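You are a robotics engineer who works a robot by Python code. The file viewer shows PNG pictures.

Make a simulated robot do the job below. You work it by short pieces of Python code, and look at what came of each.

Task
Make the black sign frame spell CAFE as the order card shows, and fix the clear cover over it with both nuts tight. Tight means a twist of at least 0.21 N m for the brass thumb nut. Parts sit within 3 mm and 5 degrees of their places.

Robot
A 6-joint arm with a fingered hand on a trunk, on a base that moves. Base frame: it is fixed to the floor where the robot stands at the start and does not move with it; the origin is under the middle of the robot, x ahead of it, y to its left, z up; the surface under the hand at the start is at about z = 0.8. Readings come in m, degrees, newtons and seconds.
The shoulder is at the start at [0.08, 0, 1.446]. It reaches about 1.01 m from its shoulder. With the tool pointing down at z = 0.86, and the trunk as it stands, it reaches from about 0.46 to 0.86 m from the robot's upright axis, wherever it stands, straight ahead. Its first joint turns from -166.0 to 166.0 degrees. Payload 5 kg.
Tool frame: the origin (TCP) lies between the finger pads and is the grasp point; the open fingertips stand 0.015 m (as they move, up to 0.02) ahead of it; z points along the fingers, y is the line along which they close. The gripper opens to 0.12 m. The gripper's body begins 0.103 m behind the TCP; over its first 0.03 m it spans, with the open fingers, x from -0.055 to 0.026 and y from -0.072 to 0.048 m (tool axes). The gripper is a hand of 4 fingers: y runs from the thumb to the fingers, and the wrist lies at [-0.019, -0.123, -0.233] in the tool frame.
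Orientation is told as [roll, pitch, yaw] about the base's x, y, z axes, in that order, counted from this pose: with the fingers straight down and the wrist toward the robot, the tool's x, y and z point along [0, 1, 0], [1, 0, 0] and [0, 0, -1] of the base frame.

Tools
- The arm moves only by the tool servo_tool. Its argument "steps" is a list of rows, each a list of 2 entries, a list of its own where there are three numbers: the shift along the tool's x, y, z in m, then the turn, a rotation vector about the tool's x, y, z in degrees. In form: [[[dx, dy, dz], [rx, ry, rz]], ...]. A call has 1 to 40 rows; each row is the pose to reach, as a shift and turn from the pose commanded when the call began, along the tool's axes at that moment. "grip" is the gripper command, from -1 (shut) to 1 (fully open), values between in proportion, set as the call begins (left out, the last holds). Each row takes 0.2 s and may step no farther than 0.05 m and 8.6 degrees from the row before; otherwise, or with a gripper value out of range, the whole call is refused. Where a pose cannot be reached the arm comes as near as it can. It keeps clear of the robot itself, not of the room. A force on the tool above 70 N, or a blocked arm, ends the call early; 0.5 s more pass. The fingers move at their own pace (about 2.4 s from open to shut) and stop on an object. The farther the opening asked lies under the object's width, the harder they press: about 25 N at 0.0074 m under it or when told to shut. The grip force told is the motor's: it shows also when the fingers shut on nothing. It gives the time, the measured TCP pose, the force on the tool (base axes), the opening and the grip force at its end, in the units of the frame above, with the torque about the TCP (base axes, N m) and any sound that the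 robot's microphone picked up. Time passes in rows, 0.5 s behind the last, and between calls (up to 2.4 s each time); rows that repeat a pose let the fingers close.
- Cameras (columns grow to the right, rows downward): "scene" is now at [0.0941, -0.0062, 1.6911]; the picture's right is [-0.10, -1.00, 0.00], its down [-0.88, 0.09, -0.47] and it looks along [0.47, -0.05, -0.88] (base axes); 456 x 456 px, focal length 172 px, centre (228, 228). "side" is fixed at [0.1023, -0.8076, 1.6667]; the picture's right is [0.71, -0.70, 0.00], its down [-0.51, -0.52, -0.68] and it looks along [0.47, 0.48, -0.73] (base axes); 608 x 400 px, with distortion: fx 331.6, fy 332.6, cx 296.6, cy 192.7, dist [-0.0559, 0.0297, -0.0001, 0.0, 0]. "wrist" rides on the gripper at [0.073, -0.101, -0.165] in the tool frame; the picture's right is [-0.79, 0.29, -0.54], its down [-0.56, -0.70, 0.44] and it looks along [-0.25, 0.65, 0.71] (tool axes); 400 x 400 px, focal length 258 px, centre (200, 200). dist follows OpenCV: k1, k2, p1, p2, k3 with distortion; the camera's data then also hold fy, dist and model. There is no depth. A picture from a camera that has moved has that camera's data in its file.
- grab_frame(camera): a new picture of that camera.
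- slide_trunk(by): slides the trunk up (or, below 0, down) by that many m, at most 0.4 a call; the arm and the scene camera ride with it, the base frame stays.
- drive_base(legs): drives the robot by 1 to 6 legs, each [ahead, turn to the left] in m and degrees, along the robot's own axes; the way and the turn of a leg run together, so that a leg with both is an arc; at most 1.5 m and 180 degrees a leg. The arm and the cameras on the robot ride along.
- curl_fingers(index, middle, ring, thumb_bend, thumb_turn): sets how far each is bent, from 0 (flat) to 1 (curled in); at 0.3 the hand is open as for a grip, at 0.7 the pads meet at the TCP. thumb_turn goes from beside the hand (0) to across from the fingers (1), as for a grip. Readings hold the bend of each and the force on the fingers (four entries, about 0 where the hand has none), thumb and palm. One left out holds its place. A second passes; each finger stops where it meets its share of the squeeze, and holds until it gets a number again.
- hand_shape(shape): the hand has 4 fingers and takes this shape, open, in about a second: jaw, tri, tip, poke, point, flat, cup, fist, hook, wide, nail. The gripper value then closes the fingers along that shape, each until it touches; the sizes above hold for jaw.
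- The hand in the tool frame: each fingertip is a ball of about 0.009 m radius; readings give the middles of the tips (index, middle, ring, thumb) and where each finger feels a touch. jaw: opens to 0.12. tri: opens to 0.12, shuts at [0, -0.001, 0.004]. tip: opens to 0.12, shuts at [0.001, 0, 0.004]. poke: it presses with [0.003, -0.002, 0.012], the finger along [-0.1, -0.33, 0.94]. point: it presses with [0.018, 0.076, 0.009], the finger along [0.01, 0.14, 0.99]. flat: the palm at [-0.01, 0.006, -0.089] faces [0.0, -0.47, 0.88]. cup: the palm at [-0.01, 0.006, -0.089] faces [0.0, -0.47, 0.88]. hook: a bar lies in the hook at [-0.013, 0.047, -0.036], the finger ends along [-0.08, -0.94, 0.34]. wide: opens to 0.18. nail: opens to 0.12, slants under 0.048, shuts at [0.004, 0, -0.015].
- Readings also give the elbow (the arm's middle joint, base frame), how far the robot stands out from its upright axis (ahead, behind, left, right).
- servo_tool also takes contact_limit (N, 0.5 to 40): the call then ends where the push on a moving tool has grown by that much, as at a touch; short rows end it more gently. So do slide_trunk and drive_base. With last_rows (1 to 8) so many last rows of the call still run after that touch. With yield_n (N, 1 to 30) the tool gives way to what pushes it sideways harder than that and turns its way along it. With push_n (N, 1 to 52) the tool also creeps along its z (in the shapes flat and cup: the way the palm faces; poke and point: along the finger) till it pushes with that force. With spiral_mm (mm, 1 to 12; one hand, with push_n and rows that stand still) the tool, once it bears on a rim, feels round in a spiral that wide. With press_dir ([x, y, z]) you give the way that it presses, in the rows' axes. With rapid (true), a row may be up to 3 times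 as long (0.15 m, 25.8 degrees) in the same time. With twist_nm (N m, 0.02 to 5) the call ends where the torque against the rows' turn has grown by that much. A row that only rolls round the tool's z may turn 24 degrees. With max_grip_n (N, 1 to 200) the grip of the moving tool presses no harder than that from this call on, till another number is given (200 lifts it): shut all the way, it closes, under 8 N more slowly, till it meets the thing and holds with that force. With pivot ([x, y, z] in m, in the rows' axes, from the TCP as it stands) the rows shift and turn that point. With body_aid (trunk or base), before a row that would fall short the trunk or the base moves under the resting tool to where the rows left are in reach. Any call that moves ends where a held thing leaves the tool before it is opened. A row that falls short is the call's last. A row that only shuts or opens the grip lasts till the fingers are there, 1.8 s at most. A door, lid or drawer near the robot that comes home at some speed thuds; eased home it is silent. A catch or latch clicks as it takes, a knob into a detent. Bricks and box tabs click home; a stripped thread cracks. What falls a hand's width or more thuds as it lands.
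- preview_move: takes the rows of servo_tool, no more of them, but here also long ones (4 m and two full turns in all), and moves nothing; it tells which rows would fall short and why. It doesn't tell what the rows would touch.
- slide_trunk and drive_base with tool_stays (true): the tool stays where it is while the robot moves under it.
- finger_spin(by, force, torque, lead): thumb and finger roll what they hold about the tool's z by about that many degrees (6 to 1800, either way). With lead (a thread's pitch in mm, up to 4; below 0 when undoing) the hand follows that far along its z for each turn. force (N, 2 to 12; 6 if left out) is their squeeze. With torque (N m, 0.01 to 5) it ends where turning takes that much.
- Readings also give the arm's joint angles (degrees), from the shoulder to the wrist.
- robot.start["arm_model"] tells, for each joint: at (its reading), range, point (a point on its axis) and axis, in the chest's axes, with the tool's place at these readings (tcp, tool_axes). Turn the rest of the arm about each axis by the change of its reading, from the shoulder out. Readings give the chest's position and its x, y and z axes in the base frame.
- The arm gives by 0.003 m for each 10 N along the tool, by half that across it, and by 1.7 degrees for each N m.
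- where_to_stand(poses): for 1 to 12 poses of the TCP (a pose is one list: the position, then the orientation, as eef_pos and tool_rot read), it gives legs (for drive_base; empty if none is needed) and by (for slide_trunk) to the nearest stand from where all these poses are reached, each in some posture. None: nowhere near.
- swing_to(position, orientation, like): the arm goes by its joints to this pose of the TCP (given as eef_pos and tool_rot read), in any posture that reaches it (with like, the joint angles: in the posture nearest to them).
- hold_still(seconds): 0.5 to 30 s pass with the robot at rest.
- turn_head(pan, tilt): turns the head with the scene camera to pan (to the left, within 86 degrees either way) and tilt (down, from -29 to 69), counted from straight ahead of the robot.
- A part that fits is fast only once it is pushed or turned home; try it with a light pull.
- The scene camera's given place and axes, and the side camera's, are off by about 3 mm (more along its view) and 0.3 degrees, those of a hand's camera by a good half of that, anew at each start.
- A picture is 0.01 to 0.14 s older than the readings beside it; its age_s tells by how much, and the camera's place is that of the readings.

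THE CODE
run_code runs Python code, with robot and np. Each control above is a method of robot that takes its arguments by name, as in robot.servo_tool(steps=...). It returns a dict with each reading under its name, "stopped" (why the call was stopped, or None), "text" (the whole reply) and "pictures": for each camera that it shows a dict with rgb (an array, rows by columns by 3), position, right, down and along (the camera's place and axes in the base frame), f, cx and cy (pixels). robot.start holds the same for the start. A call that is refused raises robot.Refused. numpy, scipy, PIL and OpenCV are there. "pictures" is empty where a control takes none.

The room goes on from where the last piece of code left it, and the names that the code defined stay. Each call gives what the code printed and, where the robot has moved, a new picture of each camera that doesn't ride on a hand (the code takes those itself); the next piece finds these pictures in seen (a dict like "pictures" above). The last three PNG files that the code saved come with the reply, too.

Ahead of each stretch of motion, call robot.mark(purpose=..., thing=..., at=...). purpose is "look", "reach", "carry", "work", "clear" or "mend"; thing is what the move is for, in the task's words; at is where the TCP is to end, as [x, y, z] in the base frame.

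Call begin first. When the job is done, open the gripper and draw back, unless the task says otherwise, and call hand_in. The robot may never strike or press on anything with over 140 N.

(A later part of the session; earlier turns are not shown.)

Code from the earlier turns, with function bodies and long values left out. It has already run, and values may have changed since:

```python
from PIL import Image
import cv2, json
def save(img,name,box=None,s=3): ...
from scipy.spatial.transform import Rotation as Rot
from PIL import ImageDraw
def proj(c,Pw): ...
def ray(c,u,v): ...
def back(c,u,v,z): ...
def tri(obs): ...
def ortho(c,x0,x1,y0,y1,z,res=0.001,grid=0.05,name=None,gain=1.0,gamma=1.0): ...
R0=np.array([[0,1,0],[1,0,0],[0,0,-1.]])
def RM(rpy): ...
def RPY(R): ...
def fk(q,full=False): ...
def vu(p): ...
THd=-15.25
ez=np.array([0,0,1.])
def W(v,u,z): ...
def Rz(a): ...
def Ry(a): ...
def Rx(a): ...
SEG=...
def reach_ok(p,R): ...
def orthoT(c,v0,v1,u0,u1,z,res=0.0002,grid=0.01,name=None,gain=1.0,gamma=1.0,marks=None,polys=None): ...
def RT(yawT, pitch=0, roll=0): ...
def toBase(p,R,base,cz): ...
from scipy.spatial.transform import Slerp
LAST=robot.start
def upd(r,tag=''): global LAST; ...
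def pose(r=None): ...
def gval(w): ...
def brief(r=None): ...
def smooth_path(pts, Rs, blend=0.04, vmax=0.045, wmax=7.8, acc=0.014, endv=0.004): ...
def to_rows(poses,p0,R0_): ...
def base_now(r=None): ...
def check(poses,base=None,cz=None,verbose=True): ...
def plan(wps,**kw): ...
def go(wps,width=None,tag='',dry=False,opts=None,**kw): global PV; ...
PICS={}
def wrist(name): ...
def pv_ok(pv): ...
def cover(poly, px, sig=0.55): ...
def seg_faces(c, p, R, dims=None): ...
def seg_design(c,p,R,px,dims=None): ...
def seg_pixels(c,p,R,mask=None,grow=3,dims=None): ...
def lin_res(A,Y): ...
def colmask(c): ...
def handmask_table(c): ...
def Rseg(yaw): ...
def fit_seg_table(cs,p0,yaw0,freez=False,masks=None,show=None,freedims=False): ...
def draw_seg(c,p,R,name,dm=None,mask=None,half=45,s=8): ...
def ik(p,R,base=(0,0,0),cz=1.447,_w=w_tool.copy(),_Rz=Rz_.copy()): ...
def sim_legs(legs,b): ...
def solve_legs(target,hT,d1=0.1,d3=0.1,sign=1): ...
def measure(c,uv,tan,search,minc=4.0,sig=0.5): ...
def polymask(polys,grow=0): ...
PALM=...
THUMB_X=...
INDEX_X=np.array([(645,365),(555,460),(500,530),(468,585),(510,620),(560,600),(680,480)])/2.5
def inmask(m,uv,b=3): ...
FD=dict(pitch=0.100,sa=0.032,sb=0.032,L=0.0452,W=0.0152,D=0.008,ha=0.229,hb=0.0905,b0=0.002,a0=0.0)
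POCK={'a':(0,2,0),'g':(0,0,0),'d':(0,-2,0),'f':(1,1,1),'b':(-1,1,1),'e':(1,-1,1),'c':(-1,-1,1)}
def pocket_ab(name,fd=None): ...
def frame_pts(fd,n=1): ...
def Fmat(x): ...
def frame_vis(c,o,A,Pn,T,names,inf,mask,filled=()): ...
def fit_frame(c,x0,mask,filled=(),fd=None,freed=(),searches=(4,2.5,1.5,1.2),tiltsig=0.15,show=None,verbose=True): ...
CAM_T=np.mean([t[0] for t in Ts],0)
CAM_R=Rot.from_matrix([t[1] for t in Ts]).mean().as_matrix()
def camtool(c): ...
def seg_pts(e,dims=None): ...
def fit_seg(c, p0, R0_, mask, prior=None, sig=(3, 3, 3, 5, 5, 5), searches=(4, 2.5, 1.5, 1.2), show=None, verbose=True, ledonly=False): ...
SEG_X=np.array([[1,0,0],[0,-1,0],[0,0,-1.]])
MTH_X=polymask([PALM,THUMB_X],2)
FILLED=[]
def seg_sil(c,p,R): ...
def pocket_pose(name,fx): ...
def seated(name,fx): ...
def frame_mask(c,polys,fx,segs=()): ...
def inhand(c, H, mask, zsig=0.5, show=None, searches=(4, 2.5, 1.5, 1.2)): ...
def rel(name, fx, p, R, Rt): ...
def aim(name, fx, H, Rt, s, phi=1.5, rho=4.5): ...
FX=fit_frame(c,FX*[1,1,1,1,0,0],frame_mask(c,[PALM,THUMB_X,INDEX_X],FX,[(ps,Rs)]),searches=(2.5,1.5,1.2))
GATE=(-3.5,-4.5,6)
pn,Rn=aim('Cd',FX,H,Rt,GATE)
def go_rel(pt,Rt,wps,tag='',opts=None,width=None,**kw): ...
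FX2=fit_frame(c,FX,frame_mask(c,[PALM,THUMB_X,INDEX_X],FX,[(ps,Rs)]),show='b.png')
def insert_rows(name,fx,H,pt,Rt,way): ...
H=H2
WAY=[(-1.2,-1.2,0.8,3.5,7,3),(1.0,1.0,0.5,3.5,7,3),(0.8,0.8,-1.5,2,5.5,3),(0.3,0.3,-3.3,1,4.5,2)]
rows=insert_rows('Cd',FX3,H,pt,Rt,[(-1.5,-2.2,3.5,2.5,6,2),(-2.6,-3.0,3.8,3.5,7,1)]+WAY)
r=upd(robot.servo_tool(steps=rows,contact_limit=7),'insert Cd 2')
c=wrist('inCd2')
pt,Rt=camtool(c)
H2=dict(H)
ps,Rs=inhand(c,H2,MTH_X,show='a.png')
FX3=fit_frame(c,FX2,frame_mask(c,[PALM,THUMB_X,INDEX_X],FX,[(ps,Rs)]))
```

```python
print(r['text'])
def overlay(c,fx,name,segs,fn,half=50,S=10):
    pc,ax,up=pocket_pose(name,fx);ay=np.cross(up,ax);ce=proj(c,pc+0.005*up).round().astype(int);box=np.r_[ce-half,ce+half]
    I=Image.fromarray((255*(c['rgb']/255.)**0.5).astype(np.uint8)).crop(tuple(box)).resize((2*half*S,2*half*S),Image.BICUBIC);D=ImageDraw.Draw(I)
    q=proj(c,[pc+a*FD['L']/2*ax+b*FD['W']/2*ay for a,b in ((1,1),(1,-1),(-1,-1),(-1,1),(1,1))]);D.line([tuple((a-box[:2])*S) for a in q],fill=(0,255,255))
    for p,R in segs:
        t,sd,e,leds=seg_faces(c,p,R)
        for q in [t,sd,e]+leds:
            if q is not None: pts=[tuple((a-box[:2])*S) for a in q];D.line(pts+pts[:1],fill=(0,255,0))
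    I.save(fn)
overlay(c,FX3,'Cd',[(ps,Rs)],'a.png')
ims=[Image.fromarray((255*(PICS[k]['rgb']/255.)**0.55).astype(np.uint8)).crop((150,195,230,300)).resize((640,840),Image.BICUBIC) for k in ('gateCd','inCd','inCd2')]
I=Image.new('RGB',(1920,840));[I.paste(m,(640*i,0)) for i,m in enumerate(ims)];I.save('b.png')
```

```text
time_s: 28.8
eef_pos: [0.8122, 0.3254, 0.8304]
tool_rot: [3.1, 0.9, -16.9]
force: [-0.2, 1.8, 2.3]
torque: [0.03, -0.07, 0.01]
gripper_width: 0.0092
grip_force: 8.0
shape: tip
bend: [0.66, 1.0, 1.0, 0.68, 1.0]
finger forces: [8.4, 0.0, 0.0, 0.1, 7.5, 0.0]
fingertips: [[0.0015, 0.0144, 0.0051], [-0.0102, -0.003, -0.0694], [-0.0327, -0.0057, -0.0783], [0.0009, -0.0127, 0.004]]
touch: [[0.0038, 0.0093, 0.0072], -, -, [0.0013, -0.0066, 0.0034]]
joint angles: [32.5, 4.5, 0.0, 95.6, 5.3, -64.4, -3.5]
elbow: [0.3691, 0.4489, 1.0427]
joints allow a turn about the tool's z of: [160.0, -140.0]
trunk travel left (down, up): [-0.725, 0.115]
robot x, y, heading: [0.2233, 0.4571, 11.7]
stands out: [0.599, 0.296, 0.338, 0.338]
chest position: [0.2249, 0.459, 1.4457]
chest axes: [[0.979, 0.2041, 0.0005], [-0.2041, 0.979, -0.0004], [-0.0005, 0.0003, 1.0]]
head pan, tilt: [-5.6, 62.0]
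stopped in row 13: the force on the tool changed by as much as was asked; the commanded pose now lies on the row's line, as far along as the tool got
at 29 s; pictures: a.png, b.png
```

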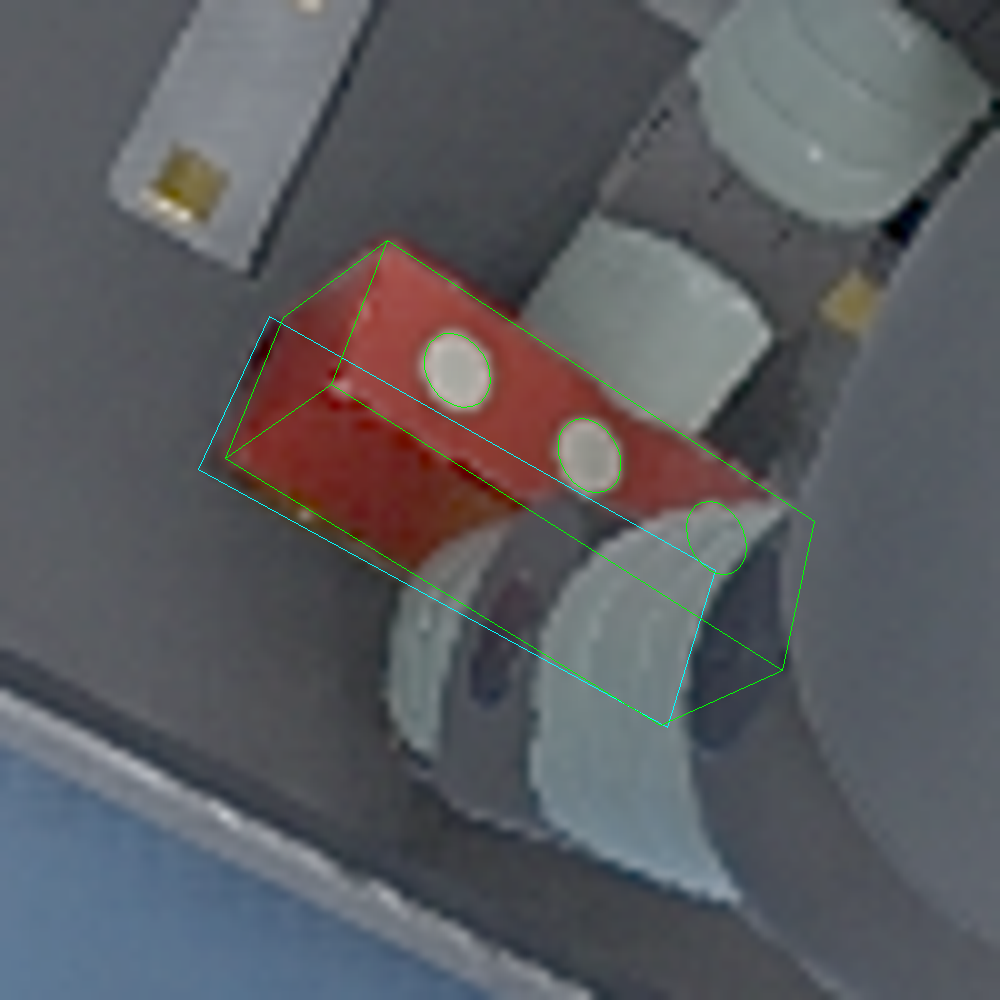

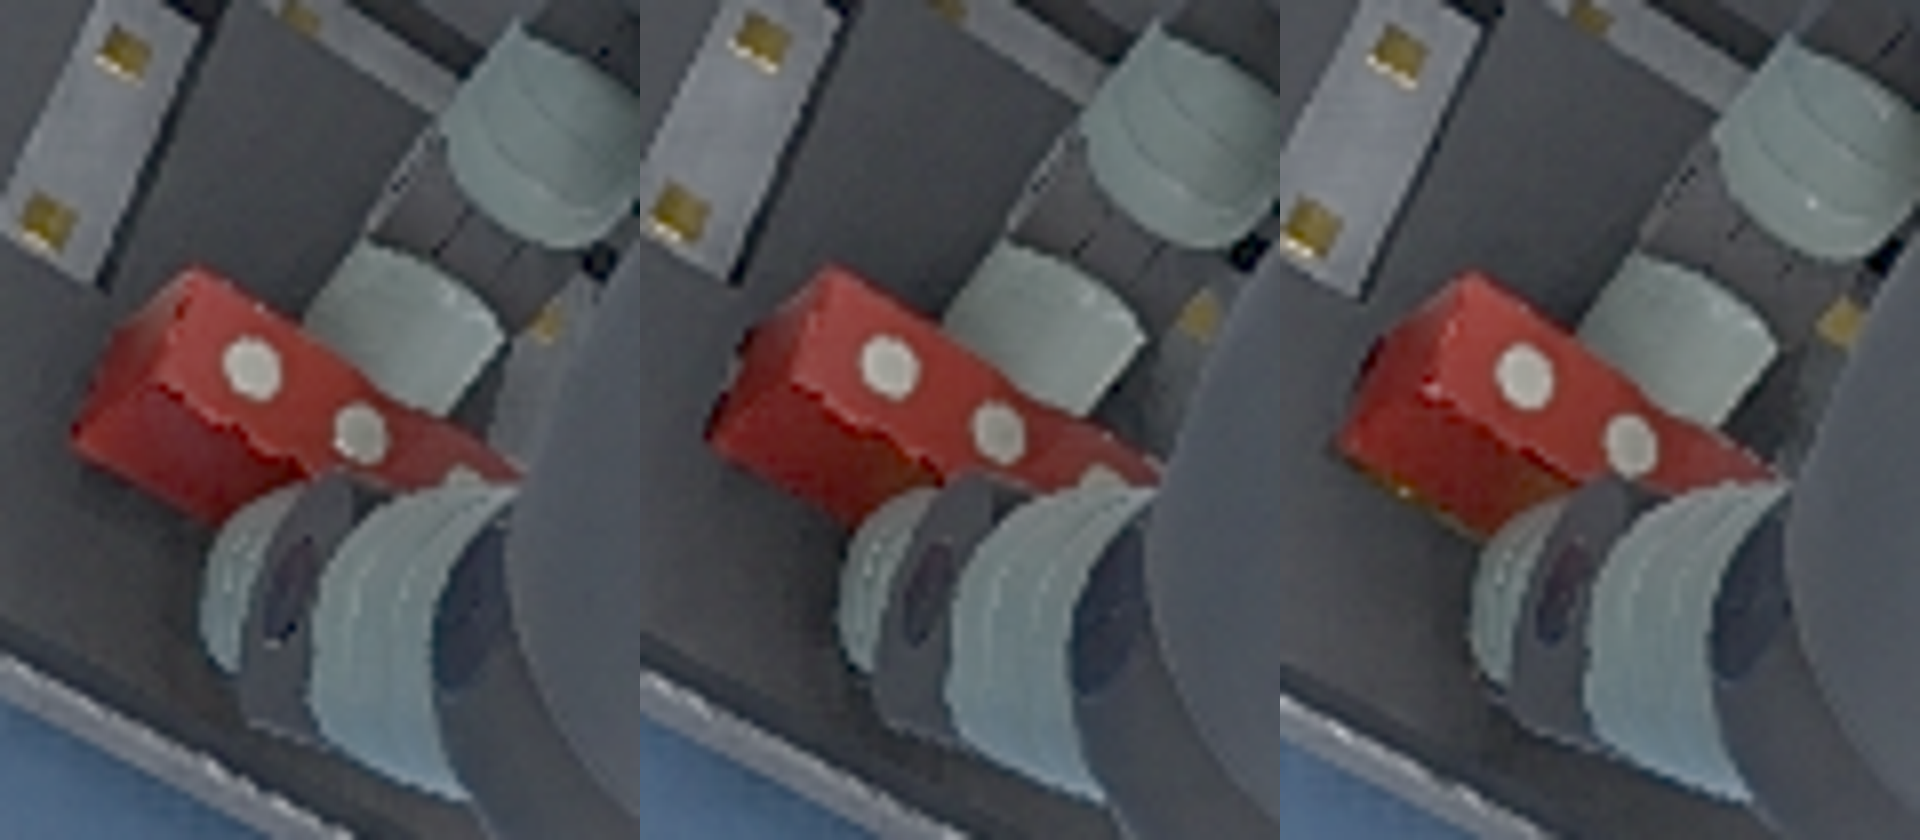

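```python
robot.mark(purpose='clear',thing='red segment',at=[float(x) for x in pose()[0]+[0,0,0.001]])
r=upd(robot.servo_tool(steps=[[[0,0,-0.0004],[0,0,0]],[[0,0,-0.0008],[0,0,0]]],grip=gval(0.026)),'open Cd');brief();print(r['fingertips'],r.get('touch'))
c=wrist('openCd');FX3=fit_frame(c,FX2,frame_mask(c,[PALM,THUMB_X,INDEX_X],FX,[seated('Cd',FX2)]))
overlay(c,FX3,'Cd',[seated('Cd',FX3)],'a.png')
```

```text
t 30.6 vu [0.6981 0.5279] z 0.8329 rot [2.8, 0.6, -16.9] F [0.0, -0.1, 3.3] w 0.0297 gf 0.1 stop None snd []
[[0.0011, 0.0269, 0.005], [-0.0114, -0.0047, -0.056], [-0.0333, -0.007, -0.0661], [0.0002, -0.0225, 0.0043]] [[0.0046, 0.0293, 0.0153], None, None, None]
frame [834.92 168.98 815.05 -15.65   0.06  -0.05] n 210 mad 0.083 sd [0.06 0.06 0.06 0.04 0.05 0.05]
at 31 s; pictures: scene, side, a.png
```

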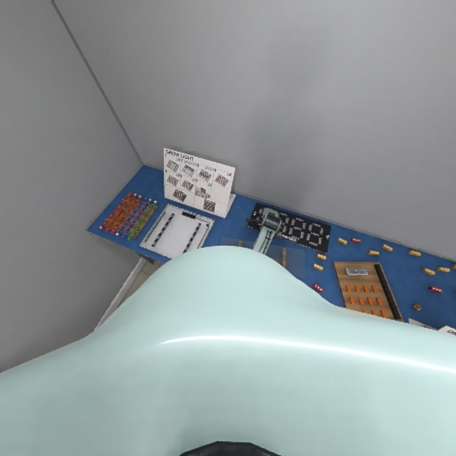

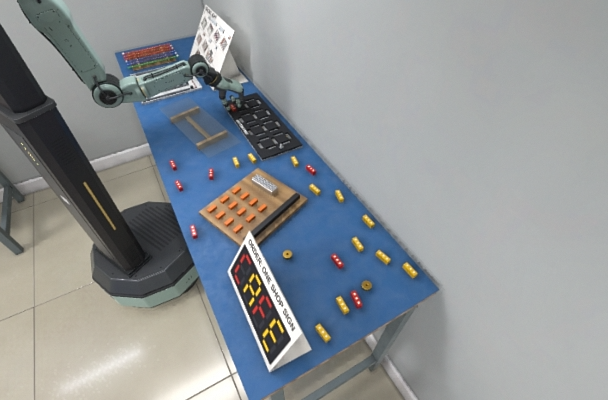

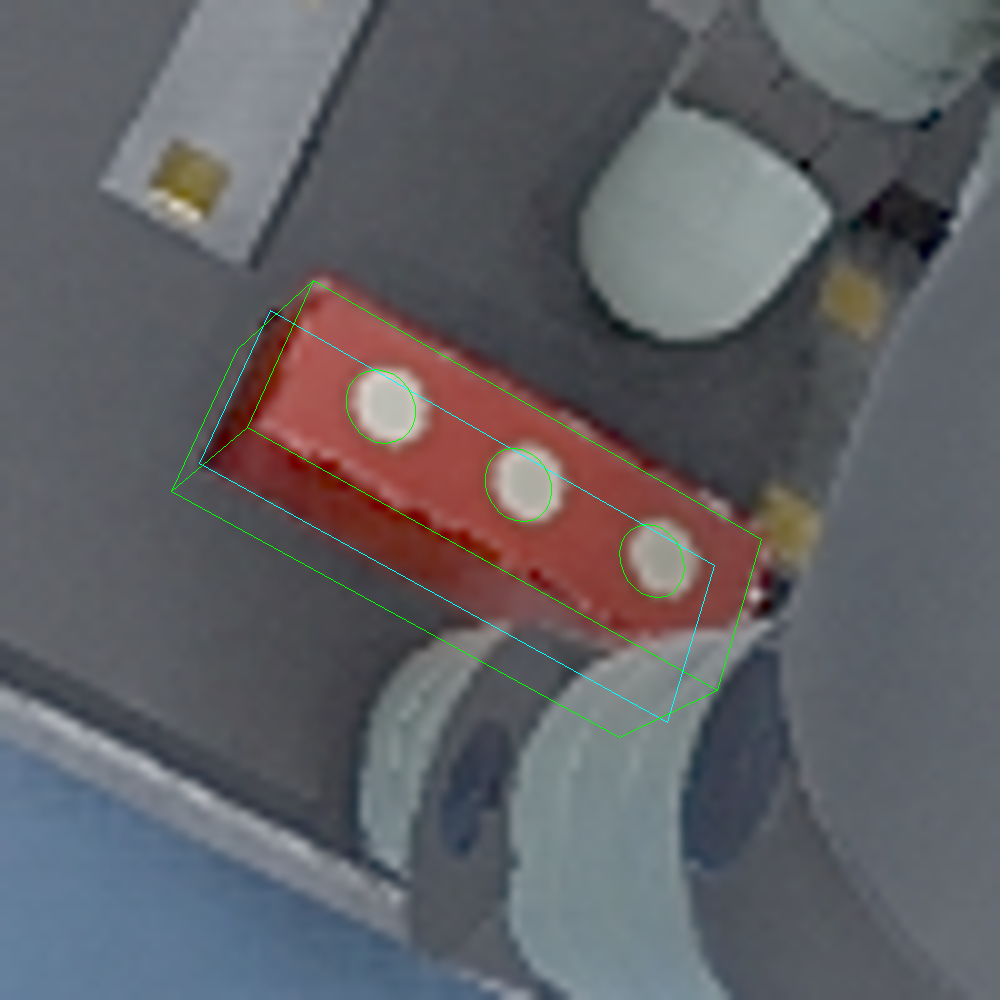

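```python
FILLED.append('Cd')
FXs=[FX,FX2,FX3];FX=np.r_[np.mean([f[:4] for f in FXs],0),0,0];FX[2]=815.0;print(FX)
def tproj(x):
    d=CAM_R.T@(np.array(x)-CAM_T);return 200+257.9*d[:2]/d[2]
def hand_polys(r=None):
    ft=(r or LAST)['fingertips'];st=tproj(ft[3])-tproj([0.0008,-0.0127,0.0035]);si=tproj(ft[0])-tproj([0.0016,0.0155,0.004])
    th=cv2.convexHull(np.r_[THUMB_X+st,THUMB_X[[0,-1]]+st*0.7+[4,0]].astype(np.float32))[:,0]
    ix=cv2.convexHull(np.r_[INDEX_X[1:-1]+si,INDEX_X[[0,-1]]].astype(np.float32))[:,0]
    return [PALM,PALM+np.array([0,0.8*st[1]]),th],ix
def fused(c):
    pt,Rt=camtool(c);p,R=c['tcp'];return (pt+p)/2,Rot.from_matrix([Rt,R]).mean().as_matrix()
ZTOP=0.8182;ZG=0.8198
SEG_L=np.array([[0,1,0],[1,0,0],[0,0,-1.]])   # lengthwise: long axis = tool y
def find_seg(c,p0,yaw0,col,mask,rad=0.02,show=None):
    # coarse search on the colour mask, then the edge fit with the height fixed at the table's
    red,yel,blue=colmask(c);m=(red if col=='R' else yel).astype(np.float32);m=cv2.morphologyEx(m,cv2.MORPH_CLOSE,np.ones((7,7),np.uint8))
    sc=np.where(mask>0,0,np.where(m>0,1.0,-1.0)).astype(np.float32)
    def score(x):
        t=np.zeros((400,400),np.uint8);cv2.fillConvexPoly(t,np.round((seg_sil(c,np.array([x[0],x[1],ZTOP]),Rseg(x[2]))-.5)*16).astype(np.int32),1,shift=4);return -float(sc[t>0].sum())
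    best=min(((score((p0[0]+a,p0[1]+b,yaw0)),a,b) for a in np.arange(-rad,rad+1e-9,0.002) for b in np.arange(-rad,rad+1e-9,0.002)))
    x=np.array([p0[0]+best[1],p0[1]+best[2],yaw0])
    for st in (1,0.5):
        x=min((x+np.array([a*0.001,b*0.001,w*3])*st for a in range(-2,3) for b in range(-2,3) for w in range(-3,4)),key=score)
    p,R=fit_seg(c,np.array([x[0],x[1],ZTOP]),Rseg(x[2]),mask,sig=(5,5,0.4,0.1,0.1,8),searches=(3,2,1.5,1.2),show=show)
    return p,np.degrees(np.arctan2(R[1,0],R[0,0]))-90
for k,pic in [('R2','liftR1'),('R3','liftR1'),('R4','liftR1')]:
    s=SEG[k];p,y=find_seg(PICS[pic],s,s[2],k[0],polymask([PALM,THUMB_X],2),rad=0.012);print(k,s,p,y);SEG[k]=(p[0],p[1],y)
def grasp_R(yaw,mode,lean=0,pitch=0):
    # mode X: crosswise; L: lengthwise with the hand pointing right; lean about the closing line
    return Rz(yaw-(90 if mode=='L' else 0))@Ry(pitch)@Rx(lean)@R0
s=SEG['R5'];pg=np.array([s[0],s[1],ZG]);Rg=grasp_R(s[2],'L')
p,R=pose()
wps=[(p+[0,0,0.075],RT(0)),(W(0.40,0.10,0.915),grasp_R(s[2]+25,'L')),(pg+[0,0,0.085],Rg),(pg+[0,0,0.04],Rg)]
go(wps,dry=True,blend=[0.05,0.12,0.04])
```

```text
[834.7709 168.8718 815.     -15.6161   0.       0.    ]
seg [ 3.21  0.56 -0.16 -0.03 -0.   -3.83 -0.03] n 100 mad 0.128 sd [0.39 0.13 0.38 0.1  0.1  0.33 0.1 ]
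R2 (0.42, 0.197, -14) [0.421  0.1923 0.818 ] -13.331626065609527
seg [ 0.78  0.39 -0.11 -0.   -0.03 -6.03 -0.06] n 96 mad 0.099 sd [0.46 0.44 0.39 0.1  0.1  0.63 0.13]
R3 (0.498, 0.047, -33) [0.4975 0.0494 0.8181] -34.53499580307084
seg [ 3.31 -0.58  0.01  0.   -0.    1.88 -0.04] n 64 mad 0.109 sd [0.56 0.16 0.39 0.1  0.1  0.4  0.11]
R4 (0.379, 0.083, -12) [0.3798 0.0811 0.8182] -11.619332178998206
rows 22 j1 32.0 99.0 j6max 78.0 j4 86.0 121.0 rho 0.317 0.486 front rho 0.323 dmax 0.601
every row is in reach
fingertips at the last pose, as now bent (base frame): [[0.295, -0.158, 0.856], [0.296, -0.124, 0.917], [0.276, -0.113, 0.927], [0.312, -0.111, 0.857]]
at 31 s; pictures: scene, side
```

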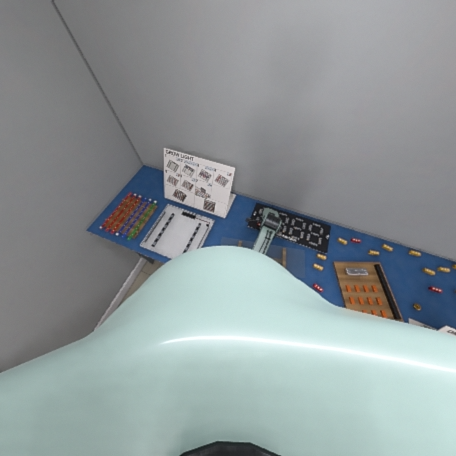

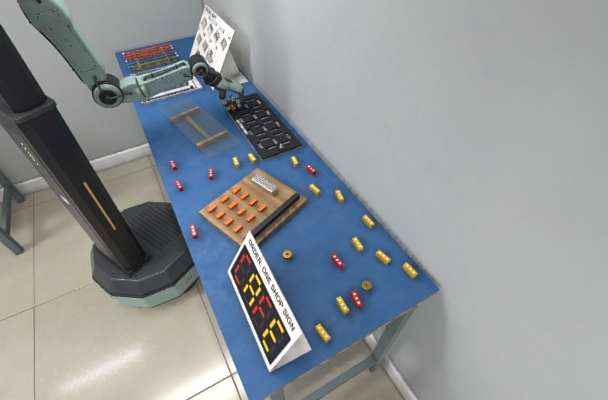

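```python
robot.mark(purpose='reach',thing='red segment',at=[float(x) for x in pg])
r=go(wps,width=0.062,tag='hover R5',blend=[0.05,0.12,0.04]);print(r['fingertips'])
c=wrist('hoverR5');hp,ix=hand_polys();m=polymask(hp+[ix],3)
p5,y5=find_seg(c,s,s[2],'R',m,show='a.png');print(p5,y5)
x=c['rgb'].copy();x[m>0]=(x[m>0]*0.7+np.array([60,0,60])).astype(np.uint8);save(x,'b.png',None,2.5)
```

```text
rows 22 j1 32.0 99.0 j6max 78.0 j4 86.0 121.0 rho 0.317 0.486 front rho 0.323 dmax 0.601
t 35.5 vu [ 0.3295 -0.047 ] z 0.8608 rot [-0.1, 0.0, -110.0] F [-0.1, -0.7, -1.2] w 0.0604 gf 0.0 stop None snd []
[[-0.0006, 0.0398, 0.0048], [-0.0114, -0.0047, -0.056], [-0.0333, -0.007, -0.0661], [-0.0004, -0.0408, 0.0038]]
seg [ 1.8  -1.64 -0.38 -0.01 -0.02  5.18 -0.05] n 100 mad 0.129 sd [0.18 0.11 0.35 0.1  0.1  0.27 0.06]
[ 0.3078 -0.1347  0.8178] -22.321005018033148
at 36 s; pictures: scene, side, a.png, b.png
```

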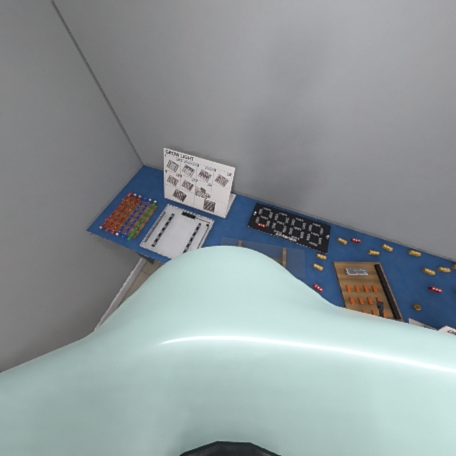

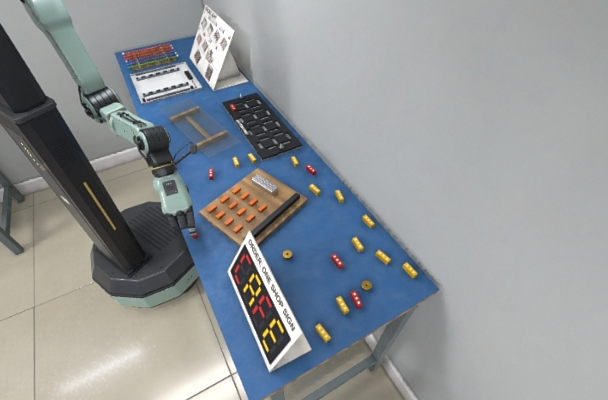

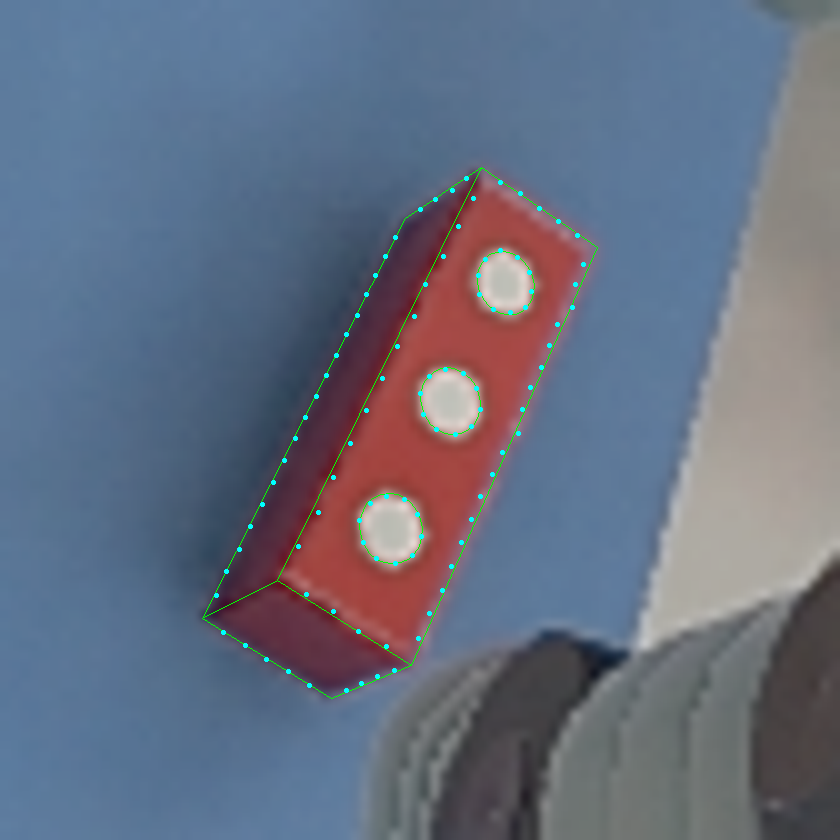

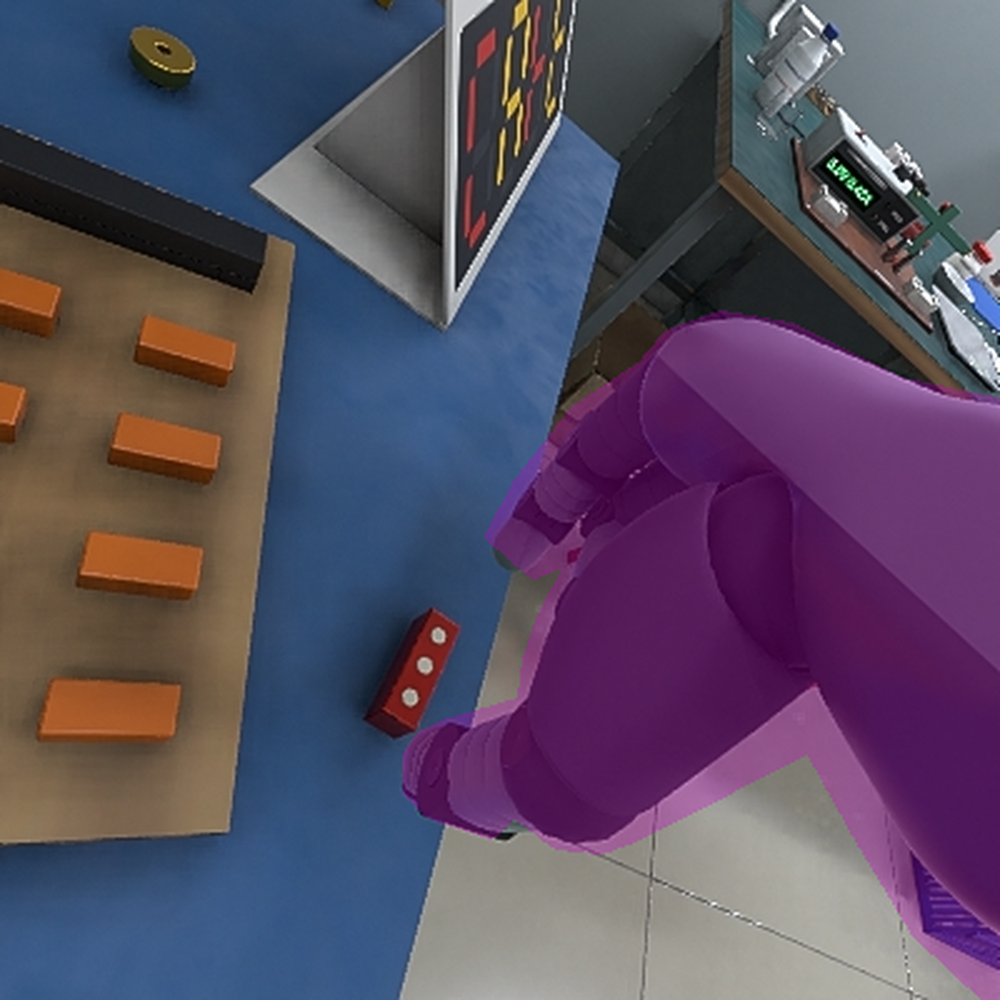

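```python
def descend_grip(name,c,ps,yaw,mode,lean=0,pitch=0,force=8,dz=0.0):
    pt,Rt=camtool(c);pf,Rf=fused(c);Rg=grasp_R(yaw,mode,lean,pitch)
    off=np.array([-0.0003,0.0,0.0040]) if mode=='L' else np.array([0.0003,0.0008,0.0040])   # pinch point in the tool frame
    tgt=np.array([ps[0],ps[1],ZG-0.0040+dz])-Rg@off
    start=np.array([pt[0],pt[1],pf[2]])
    r=go_rel(start,Rt,[(tgt+[0,0,0.012],Rg),(tgt,Rg)],tag='down '+name,acc=0.009,endv=0.002,blend=0.008)
    c1=wrist('pre'+name);hp,ix=hand_polys();p1,R1_=fit_seg(c1,ps,Rseg(yaw),polymask(hp,2),sig=(5,5,1.0,0.15,0.15,3),searches=(3,2,1.5,1.2))
    pt1,Rt1=camtool(c1);pf1,_=fused(c1);print('  before closing: in tool',(Rt1.T@(p1-pt1)*1000).round(2),'fused z',pf1[2].round(4))
    r=upd(robot.servo_tool(steps=[[[0,0,0],[0,0,0]]],grip=-1,max_grip_n=force),'close '+name);brief();print(r['fingertips'][0],r['fingertips'][3],r.get('touch'),r['finger forces'])
    c2=wrist('grip'+name);pf2,_=fused(c2)
    # height of the top in the tool frame: picture and readings together
    pin=Rt1.T@(p1-pt1);up=Rt1.T@ez;hz=0.5*(p1[2]-pt1[2])+0.5*(ZTOP-(pf1[2]+pf2[2])/2);pin=pin+up*(hz-pin@up)
    Rin=Rt1.T@Rseg(yaw);Rin=Rin if Rin[:,0]@([0,1,0] if mode=='L' else [1,0,0])>0 else Rin@Rz(180)
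    H=dict(p0=pin.copy(),R0=Rin.copy(),p=pin.copy(),R=Rin.copy(),mode=mode,name=name)
    ft=r['fingertips'];H['p'][1]=H['p0'][1]=(ft[0][1]+ft[3][1])/2+0.0005
    if mode=='X': H['R']=Rot.from_rotvec([4,0,-2],degrees=True).as_matrix()@Rin
    hp,ix=hand_polys();inhand(c2,H,polymask(hp,2),show='a.png');return H
H=descend_grip('R5',c,p5,y5,'L')
save(PICS['gripR5'],'b.png',(130,190,260,330),7)
```

```text
rows 5 j1 98.0 98.0 j6max 67.0 j4 79.0 85.0 rho 0.488 0.489 front rho None dmax 0.628
t 36.8 vu [ 0.3298 -0.0476] z 0.8198 rot [-0.2, 0.2, -112.3] F [-0.3, 0.4, 0.3] w 0.0604 gf 0.1 stop None snd []
seg [ 1.9   1.56 -0.61 -0.03 -0.03  0.43 -0.03] n 98 mad 0.179 sd [0.3  0.23 0.52 0.15 0.14 0.29 0.06]
  before closing: in tool [ 0.19 -0.22  3.  ] fused z 0.82
t 38.5 vu [ 0.3298 -0.0478] z 0.82 rot [-0.2, 0.2, -112.3] F [0.3, 0.4, 0.3] w 0.0411 gf 7.6 stop None snd []
[0.0001, 0.0272, 0.005] [0.0001, -0.0309, 0.0022] [[0.0005, 0.021, 0.0051], None, None, [-0.0006, -0.0233, 0.0025]] [6.9, 0.1, 0.1, 0.0, 7.0, 0.0]
seg [-0.55  0.22 -0.1   1.5   0.76  0.19  0.01] n 81 mad 0.191 sd [0.28 0.2  0.46 0.66 0.63 0.37 0.07]
  in hand [ 0.41 -1.9   2.57] [ 0.75  1.5  -0.2 ]
at 39 s; pictures: scene, side, a.png, b.png
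```

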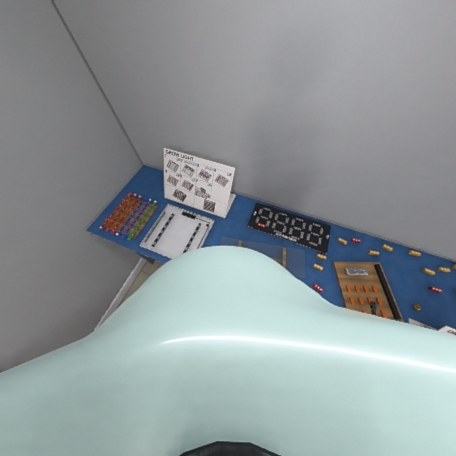

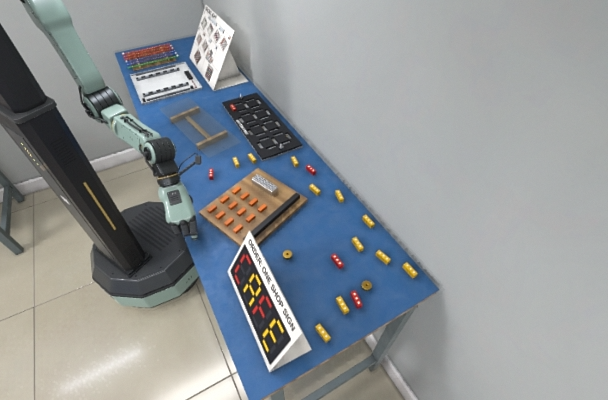

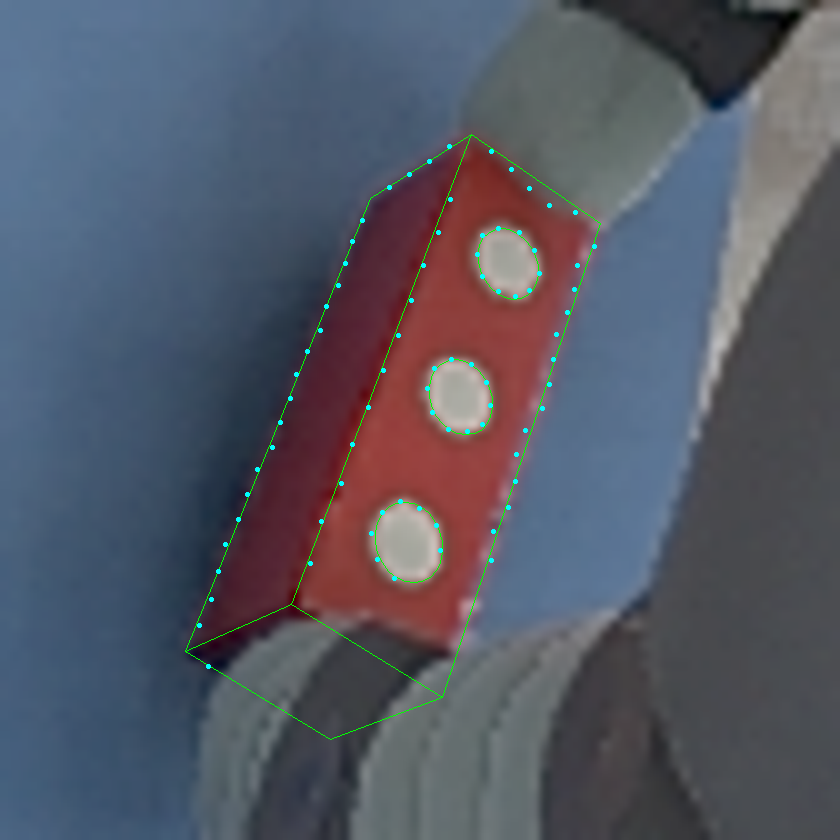

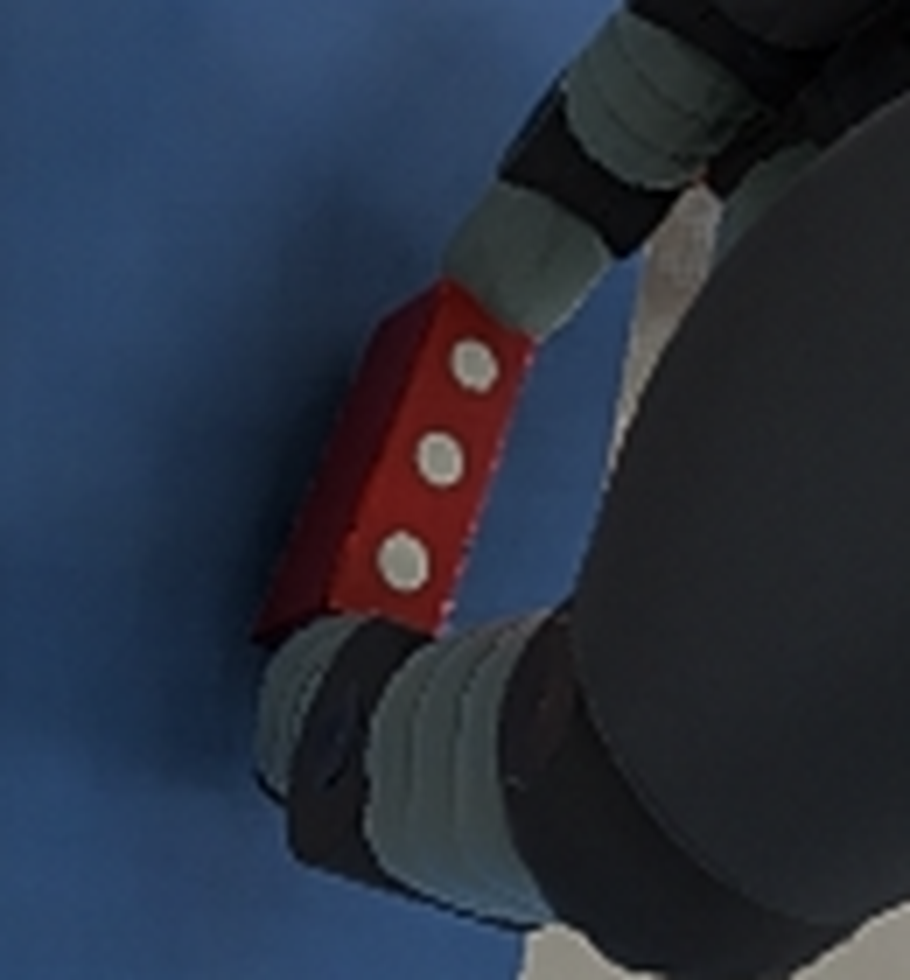

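```python
TILT={'X':(3.5,7.0),'L':(3.0,4.5)}
def ray_s(name,fx,H,Rt,h,land=(-1.0,-1.0)):
    _,_,B,_=rel(name,fx,np.zeros(3),Rt@H['R'],Rt);d=Rt@(H['p']-0.016*H['R'][:,2]-CAM_T);d=B.T@d;d=d/-d[2]
    return (land[0]-d[0]*h,land[1]-d[1]*h,h)
def nominal(name,H,yawT):
    vert=POCK[name[1]][2];assert (abs(yawT)==90)==(bool(vert)==(H['mode']=='X'))
    Rs=Rz(THd+yawT)@R0@(SEG_X if H['mode']=='X' else SEG_L)
    Rin=H['R0'];return Rs@Rin.T
def carry(name,H,yawT,via=(),zc=0.90,dry=False,what=None,lift=None):
    Rn0=nominal(name,H,yawT);ph,rh=TILT[H['mode']]
    g,Rn=aim(name,FX,H,Rn0,ray_s(name,FX,H,Rn0,6),ph,rh);g2,_=aim(name,FX,H,Rn0,ray_s(name,FX,H,Rn0,62),ph,rh)
    p,R=fused(PICS['grip'+H['name']])
    up=np.array([p[0],p[1],zc]) if lift is None else p+lift
    wps=[(up,R)]+list(via)+[(g2,Rn),(g,Rn)];bl=[0.055]+[0.12]*len(via)+[0.05]
    if dry:
        poses=smooth_path([p]+[w[0] for w in wps],[R]+[w[1] for w in wps],blend=bl);check(poses);print(robot.preview_move(steps=to_rows(poses,p,R))['text'][:300]);return poses
    robot.mark(purpose='carry',thing=('red' if H['name'][0]=='R' else 'yellow')+' segment to the '+name[0]+' of the sign frame',at=[float(x) for x in aim(name,FX,H,Rn0,(0,0,-2),1,3)[0]])
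    go_rel(p,R,wps,tag='gate '+name,blend=bl,acc=0.012,endv=0.003)
    return look(name,H,'gate')
def look(name,H,tag,show='a.png',upd_=True):
    c=wrist(tag+name);hp,ix=hand_polys();H2=H if upd_ else dict(H);ps,Rs=inhand(c,H2,polymask(hp,2),searches=(3,2,1.5,1.2))
    fx=fit_frame(c,FX,frame_mask(c,hp+[ix],FX,[(ps,Rs)]),filled=FILLED);pt,Rt=camtool(c)
    s,ang,_,_=rel(name,fx,ps,Rs,Rt);print('  against pocket',s.round(2),'tilts, yaw',ang.round(2))
    if show: overlay(c,fx,name,[(ps,Rs)],show,half=45,S=9)
    return dict(c=c,fx=fx,pt=pt,Rt=Rt,s=s,ang=ang)
G=carry('Cf',H,0)
```

```text
rows 25 j1 26.0 98.0 j6max 79.0 j4 78.0 116.0 rho 0.346 0.511 front rho 0.347 dmax 0.631
t 44.0 vu [0.7931 0.5633] z 0.8359 rot [2.4, 2.5, -15.9] F [-0.4, 1.2, 1.2] w 0.04 gf 7.5 stop None snd []
seg [-0.31  0.19  0.2   2.92 -0.06  0.96 -0.02] n 81 mad 0.137 sd [0.29 0.21 0.47 0.73 0.71 0.44 0.07]
  in hand [ 0.38 -1.66  2.26] [-0.07  2.92 -0.96]
frame [833.39 169.35 814.21 -15.61   0.05  -0.06] n 199 mad 0.101 sd [0.06 0.1  0.09 0.03 0.06 0.07]
  against pocket [-2.69 -3.14  2.85] tilts, yaw [ 2.38  5.57 -0.45]
at 44 s; pictures: scene, side, a.png
```

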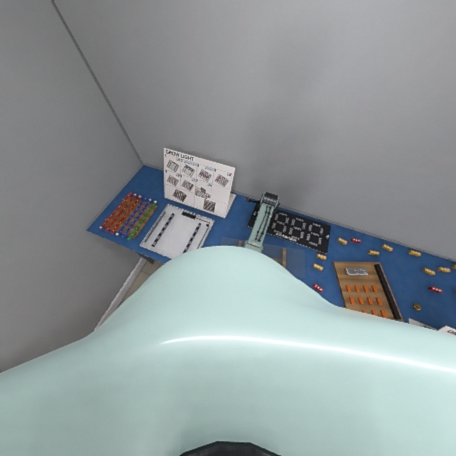

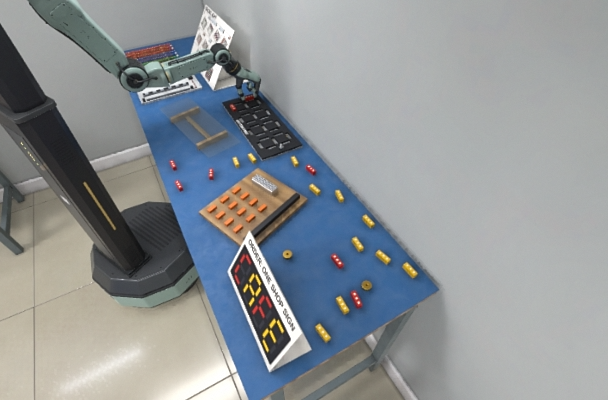

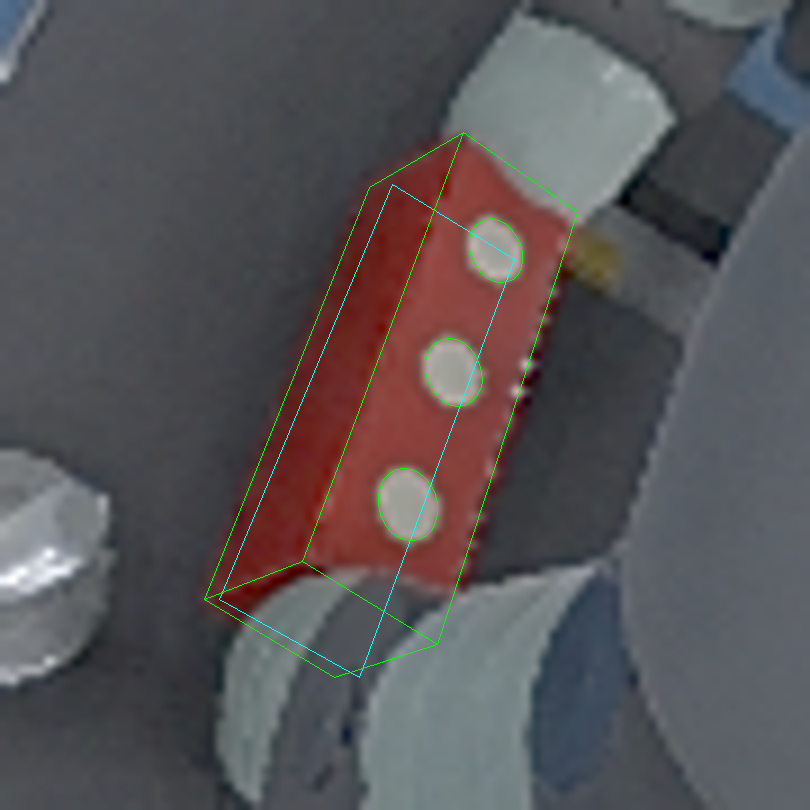

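```python
def insert(name,H,G,ph=None,rh=None,depth=-2.2,over=(0.8,0.8),lim=5):
    ph=ph or TILT[H['mode']][0];rh=rh or TILT[H['mode']][1]
    n0=max(1,int(np.ceil(np.linalg.norm(G['s']-[-1.2,-1.2,0.7])/2.8)))
    way=[(-1.2,-1.2,0.7,ph,rh,n0),(over[0],over[1],0.3,ph,rh,2),(over[0]*0.7,over[1]*0.6,-1.2,ph*0.5,rh*0.75,2),(0.2,0.1,depth,0.5,rh*0.55,2)]
    rows=insert_rows(name,G['fx'],H,G['pt'],G['Rt'],way)
    r=upd(robot.servo_tool(steps=rows,contact_limit=lim),'insert '+name);brief();print('  rows',len(rows),r.get('touch'),r['finger forces'])
    return look(name,H,'in',upd_=False)
G2=insert('Cf',H,G,rh=5)
```

```text
t 46.5 vu [0.7973 0.5611] z 0.8334 rot [-0.2, 0.6, -16.5] F [-2.3, -0.4, 3.2] w 0.0412 gf 8.2 stop stopped in row 8: the force on the tool changed by as much as was asked; the commanded pose now lies on the row's line, as far along as the tool got snd []
  rows 8 [[-0.0001, 0.0201, 0.0039], None, None, [-0.0005, -0.0245, 0.0033]] [6.7, 0.0, 0.1, 0.0, 8.0, 0.0]
seg [-0.77 -0.5   0.22 16.59 -0.77  0.37 -0.04] n 83 mad 0.16 sd [0.29 0.21 0.46 0.8  0.65 0.49 0.07]
  in hand [-0.31 -2.12  2.25] [-0.81 16.58 -0.4 ]
frame [834.12 168.32 815.52 -15.64   0.03  -0.17] n 189 mad 0.097 sd [0.06 0.11 0.09 0.03 0.05 0.08]
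  against pocket [ 1.15 -2.5  -0.37] tilts, yaw [-0.03 16.58  0.73]
at 46 s; pictures: scene, side, a.png
```

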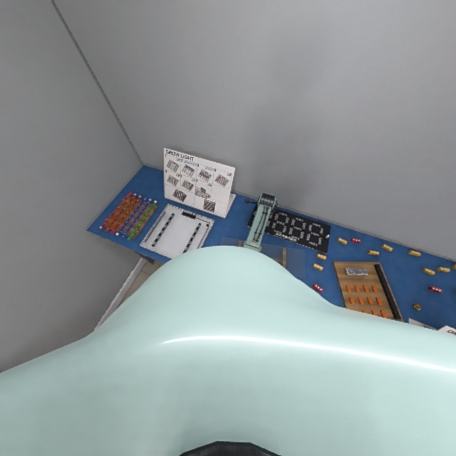

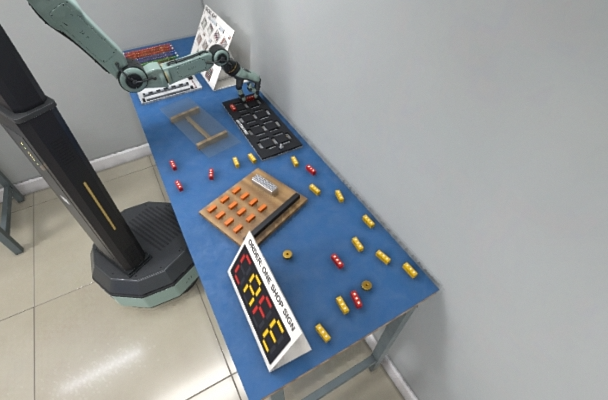

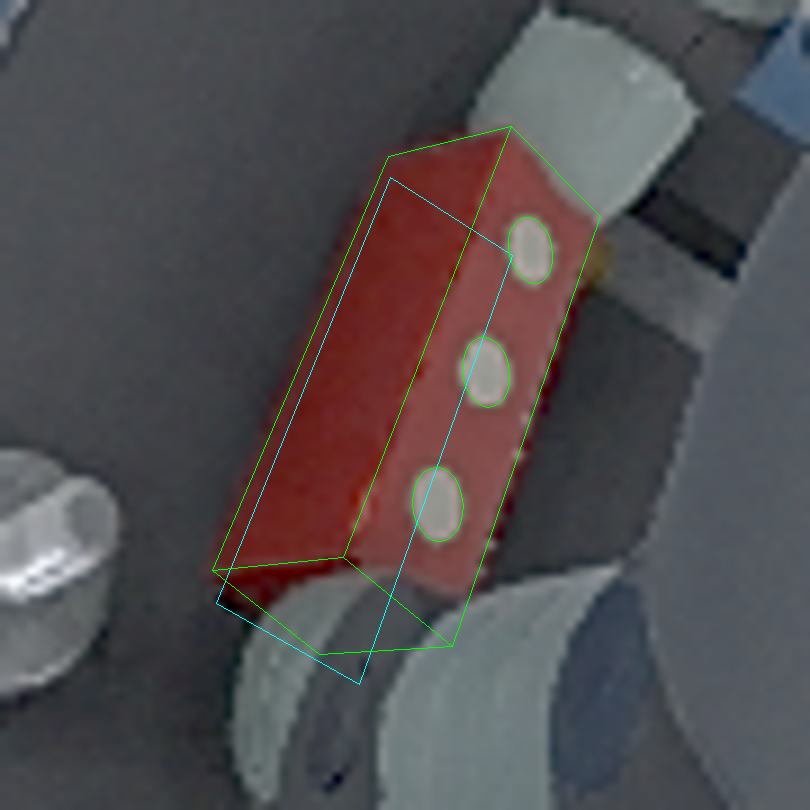

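```python
print(r_['text'] if 0 else LAST['text'])
for k in ['preR5','gripR5','gateCf','inCf']:
    c=PICS[k];pt,Rt=camtool(c);hp,ix=hand_polys({'fingertips':[[0,0.027,0.005],0,0,[0,-0.031,0.003]]} if k!='preR5' else {'fingertips':[[0,0.04,0.005],0,0,[0,-0.041,0.003]]})
    Rr=Rt@(Rot.from_rotvec([0,16 if k=='inCf' else 2,0],degrees=True).as_matrix()@H['R0'])
    for lo in (False,True):
        p,R=fit_seg(c,pt+Rt@(H['p']+([0,0.0015,0] if k=='preR5' else 0)),Rr,polymask(hp,2),sig=(8,8,8,3,1 if lo else 3,3),searches=(3,2,1.5,1.2),ledonly=lo,verbose=False)
        print(k,lo,(Rt.T@(p-pt)*1000).round(2),Rot.from_matrix(Rt.T@R@H['R0'].T).as_rotvec(degrees=True).round(1))
pv=robot.preview_move(steps=[[[0,0,0],[0,0,0]]]);print(pv['text'])
p,R=fused(PICS['inCf']);print([ (p+R@t).round(4) for t in LAST['fingertips']])
save((255*(PICS['inCf']['rgb']/255.)**0.5).astype(np.uint8),'a.png',(155,215,225,300),13)
```

```text
time_s: 46.5
eef_pos: [0.9168, 0.3316, 0.8334]
tool_rot: [-0.2, 0.6, -16.5]
force: [-2.3, -0.4, 3.2]
torque: [0.0, -0.01, 0.0]
gripper_width: 0.0412
grip_force: 8.2
shape: tip
bend: [0.58, 1.0, 1.0, 0.55, 1.0]
finger forces: [6.7, 0.0, 0.1, 0.0, 8.0, 0.0]
fingertips: [[0.0005, 0.0256, 0.0044], [-0.0105, -0.0024, -0.0701], [-0.0323, -0.0056, -0.0772], [-0.0002, -0.0314, 0.0025]]
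touch: [[-0.0001, 0.0201, 0.0039], -, -, [-0.0005, -0.0245, 0.0033]]
joint angles: [26.1, 18.6, 0.0, 77.1, -1.7, -59.4, 2.4]
elbow: [0.4654, 0.4332, 1.0719]
joints allow a turn about the tool's z of: [90.0, -80.0]
trunk travel left (down, up): [-0.725, 0.115]
robot x, y, heading: [0.2233, 0.457, 11.7]
stands out: [0.708, 0.296, 0.338, 0.338]
chest position: [0.2248, 0.4587, 1.4457]
chest axes: [[0.9789, 0.2042, 0.0006], [-0.2042, 0.9789, -0.0001], [-0.0006, 0.0, 1.0]]
head pan, tilt: [-5.6, 62.0]
stopped in row 8: the force on the tool changed by as much as was asked; the commanded pose now lies on the row's line, as far along as the tool got
preR5 False [-0.1   0.1   3.56] [ 0.3  1.6 -0.1]
preR5 True [ 0.4  -0.43  2.65] [ 0.   0.8 -0.7]
gripR5 False [-2.13  1.85  8.9 ] [-1.9  3.1 -1.1]
gripR5 True [ 0.66 -2.06  2.22] [-0.   1.1 -0.4]
gateCf False [ 1.26 -2.89  0.17] [ 0.8  2.5 -0.6]
gateCf True [ 0.59 -1.88  1.86] [-0.1  1.5 -1.4]
inCf False [ 0.55 -3.31  0.27] [ 0.2 16.5  0.1]
inCf True [ 0.39 -3.06  0.61] [-0.3 16.  -0.1]
every row is in reach
fingertips at the last pose, as now bent (base frame): [[0.941, 0.324, 0.827], [0.911, 0.321, 0.902], [0.903, 0.301, 0.909], [0.885, 0.34, 0.829]]
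[array([0.9414, 0.3252, 0.8284]), array([0.9123, 0.3226, 0.9033]), array([0.9031, 0.3026, 0.9105]), array([0.8865, 0.3407, 0.831 ])]
at 46 s; pictures: scene, side, a.png
```

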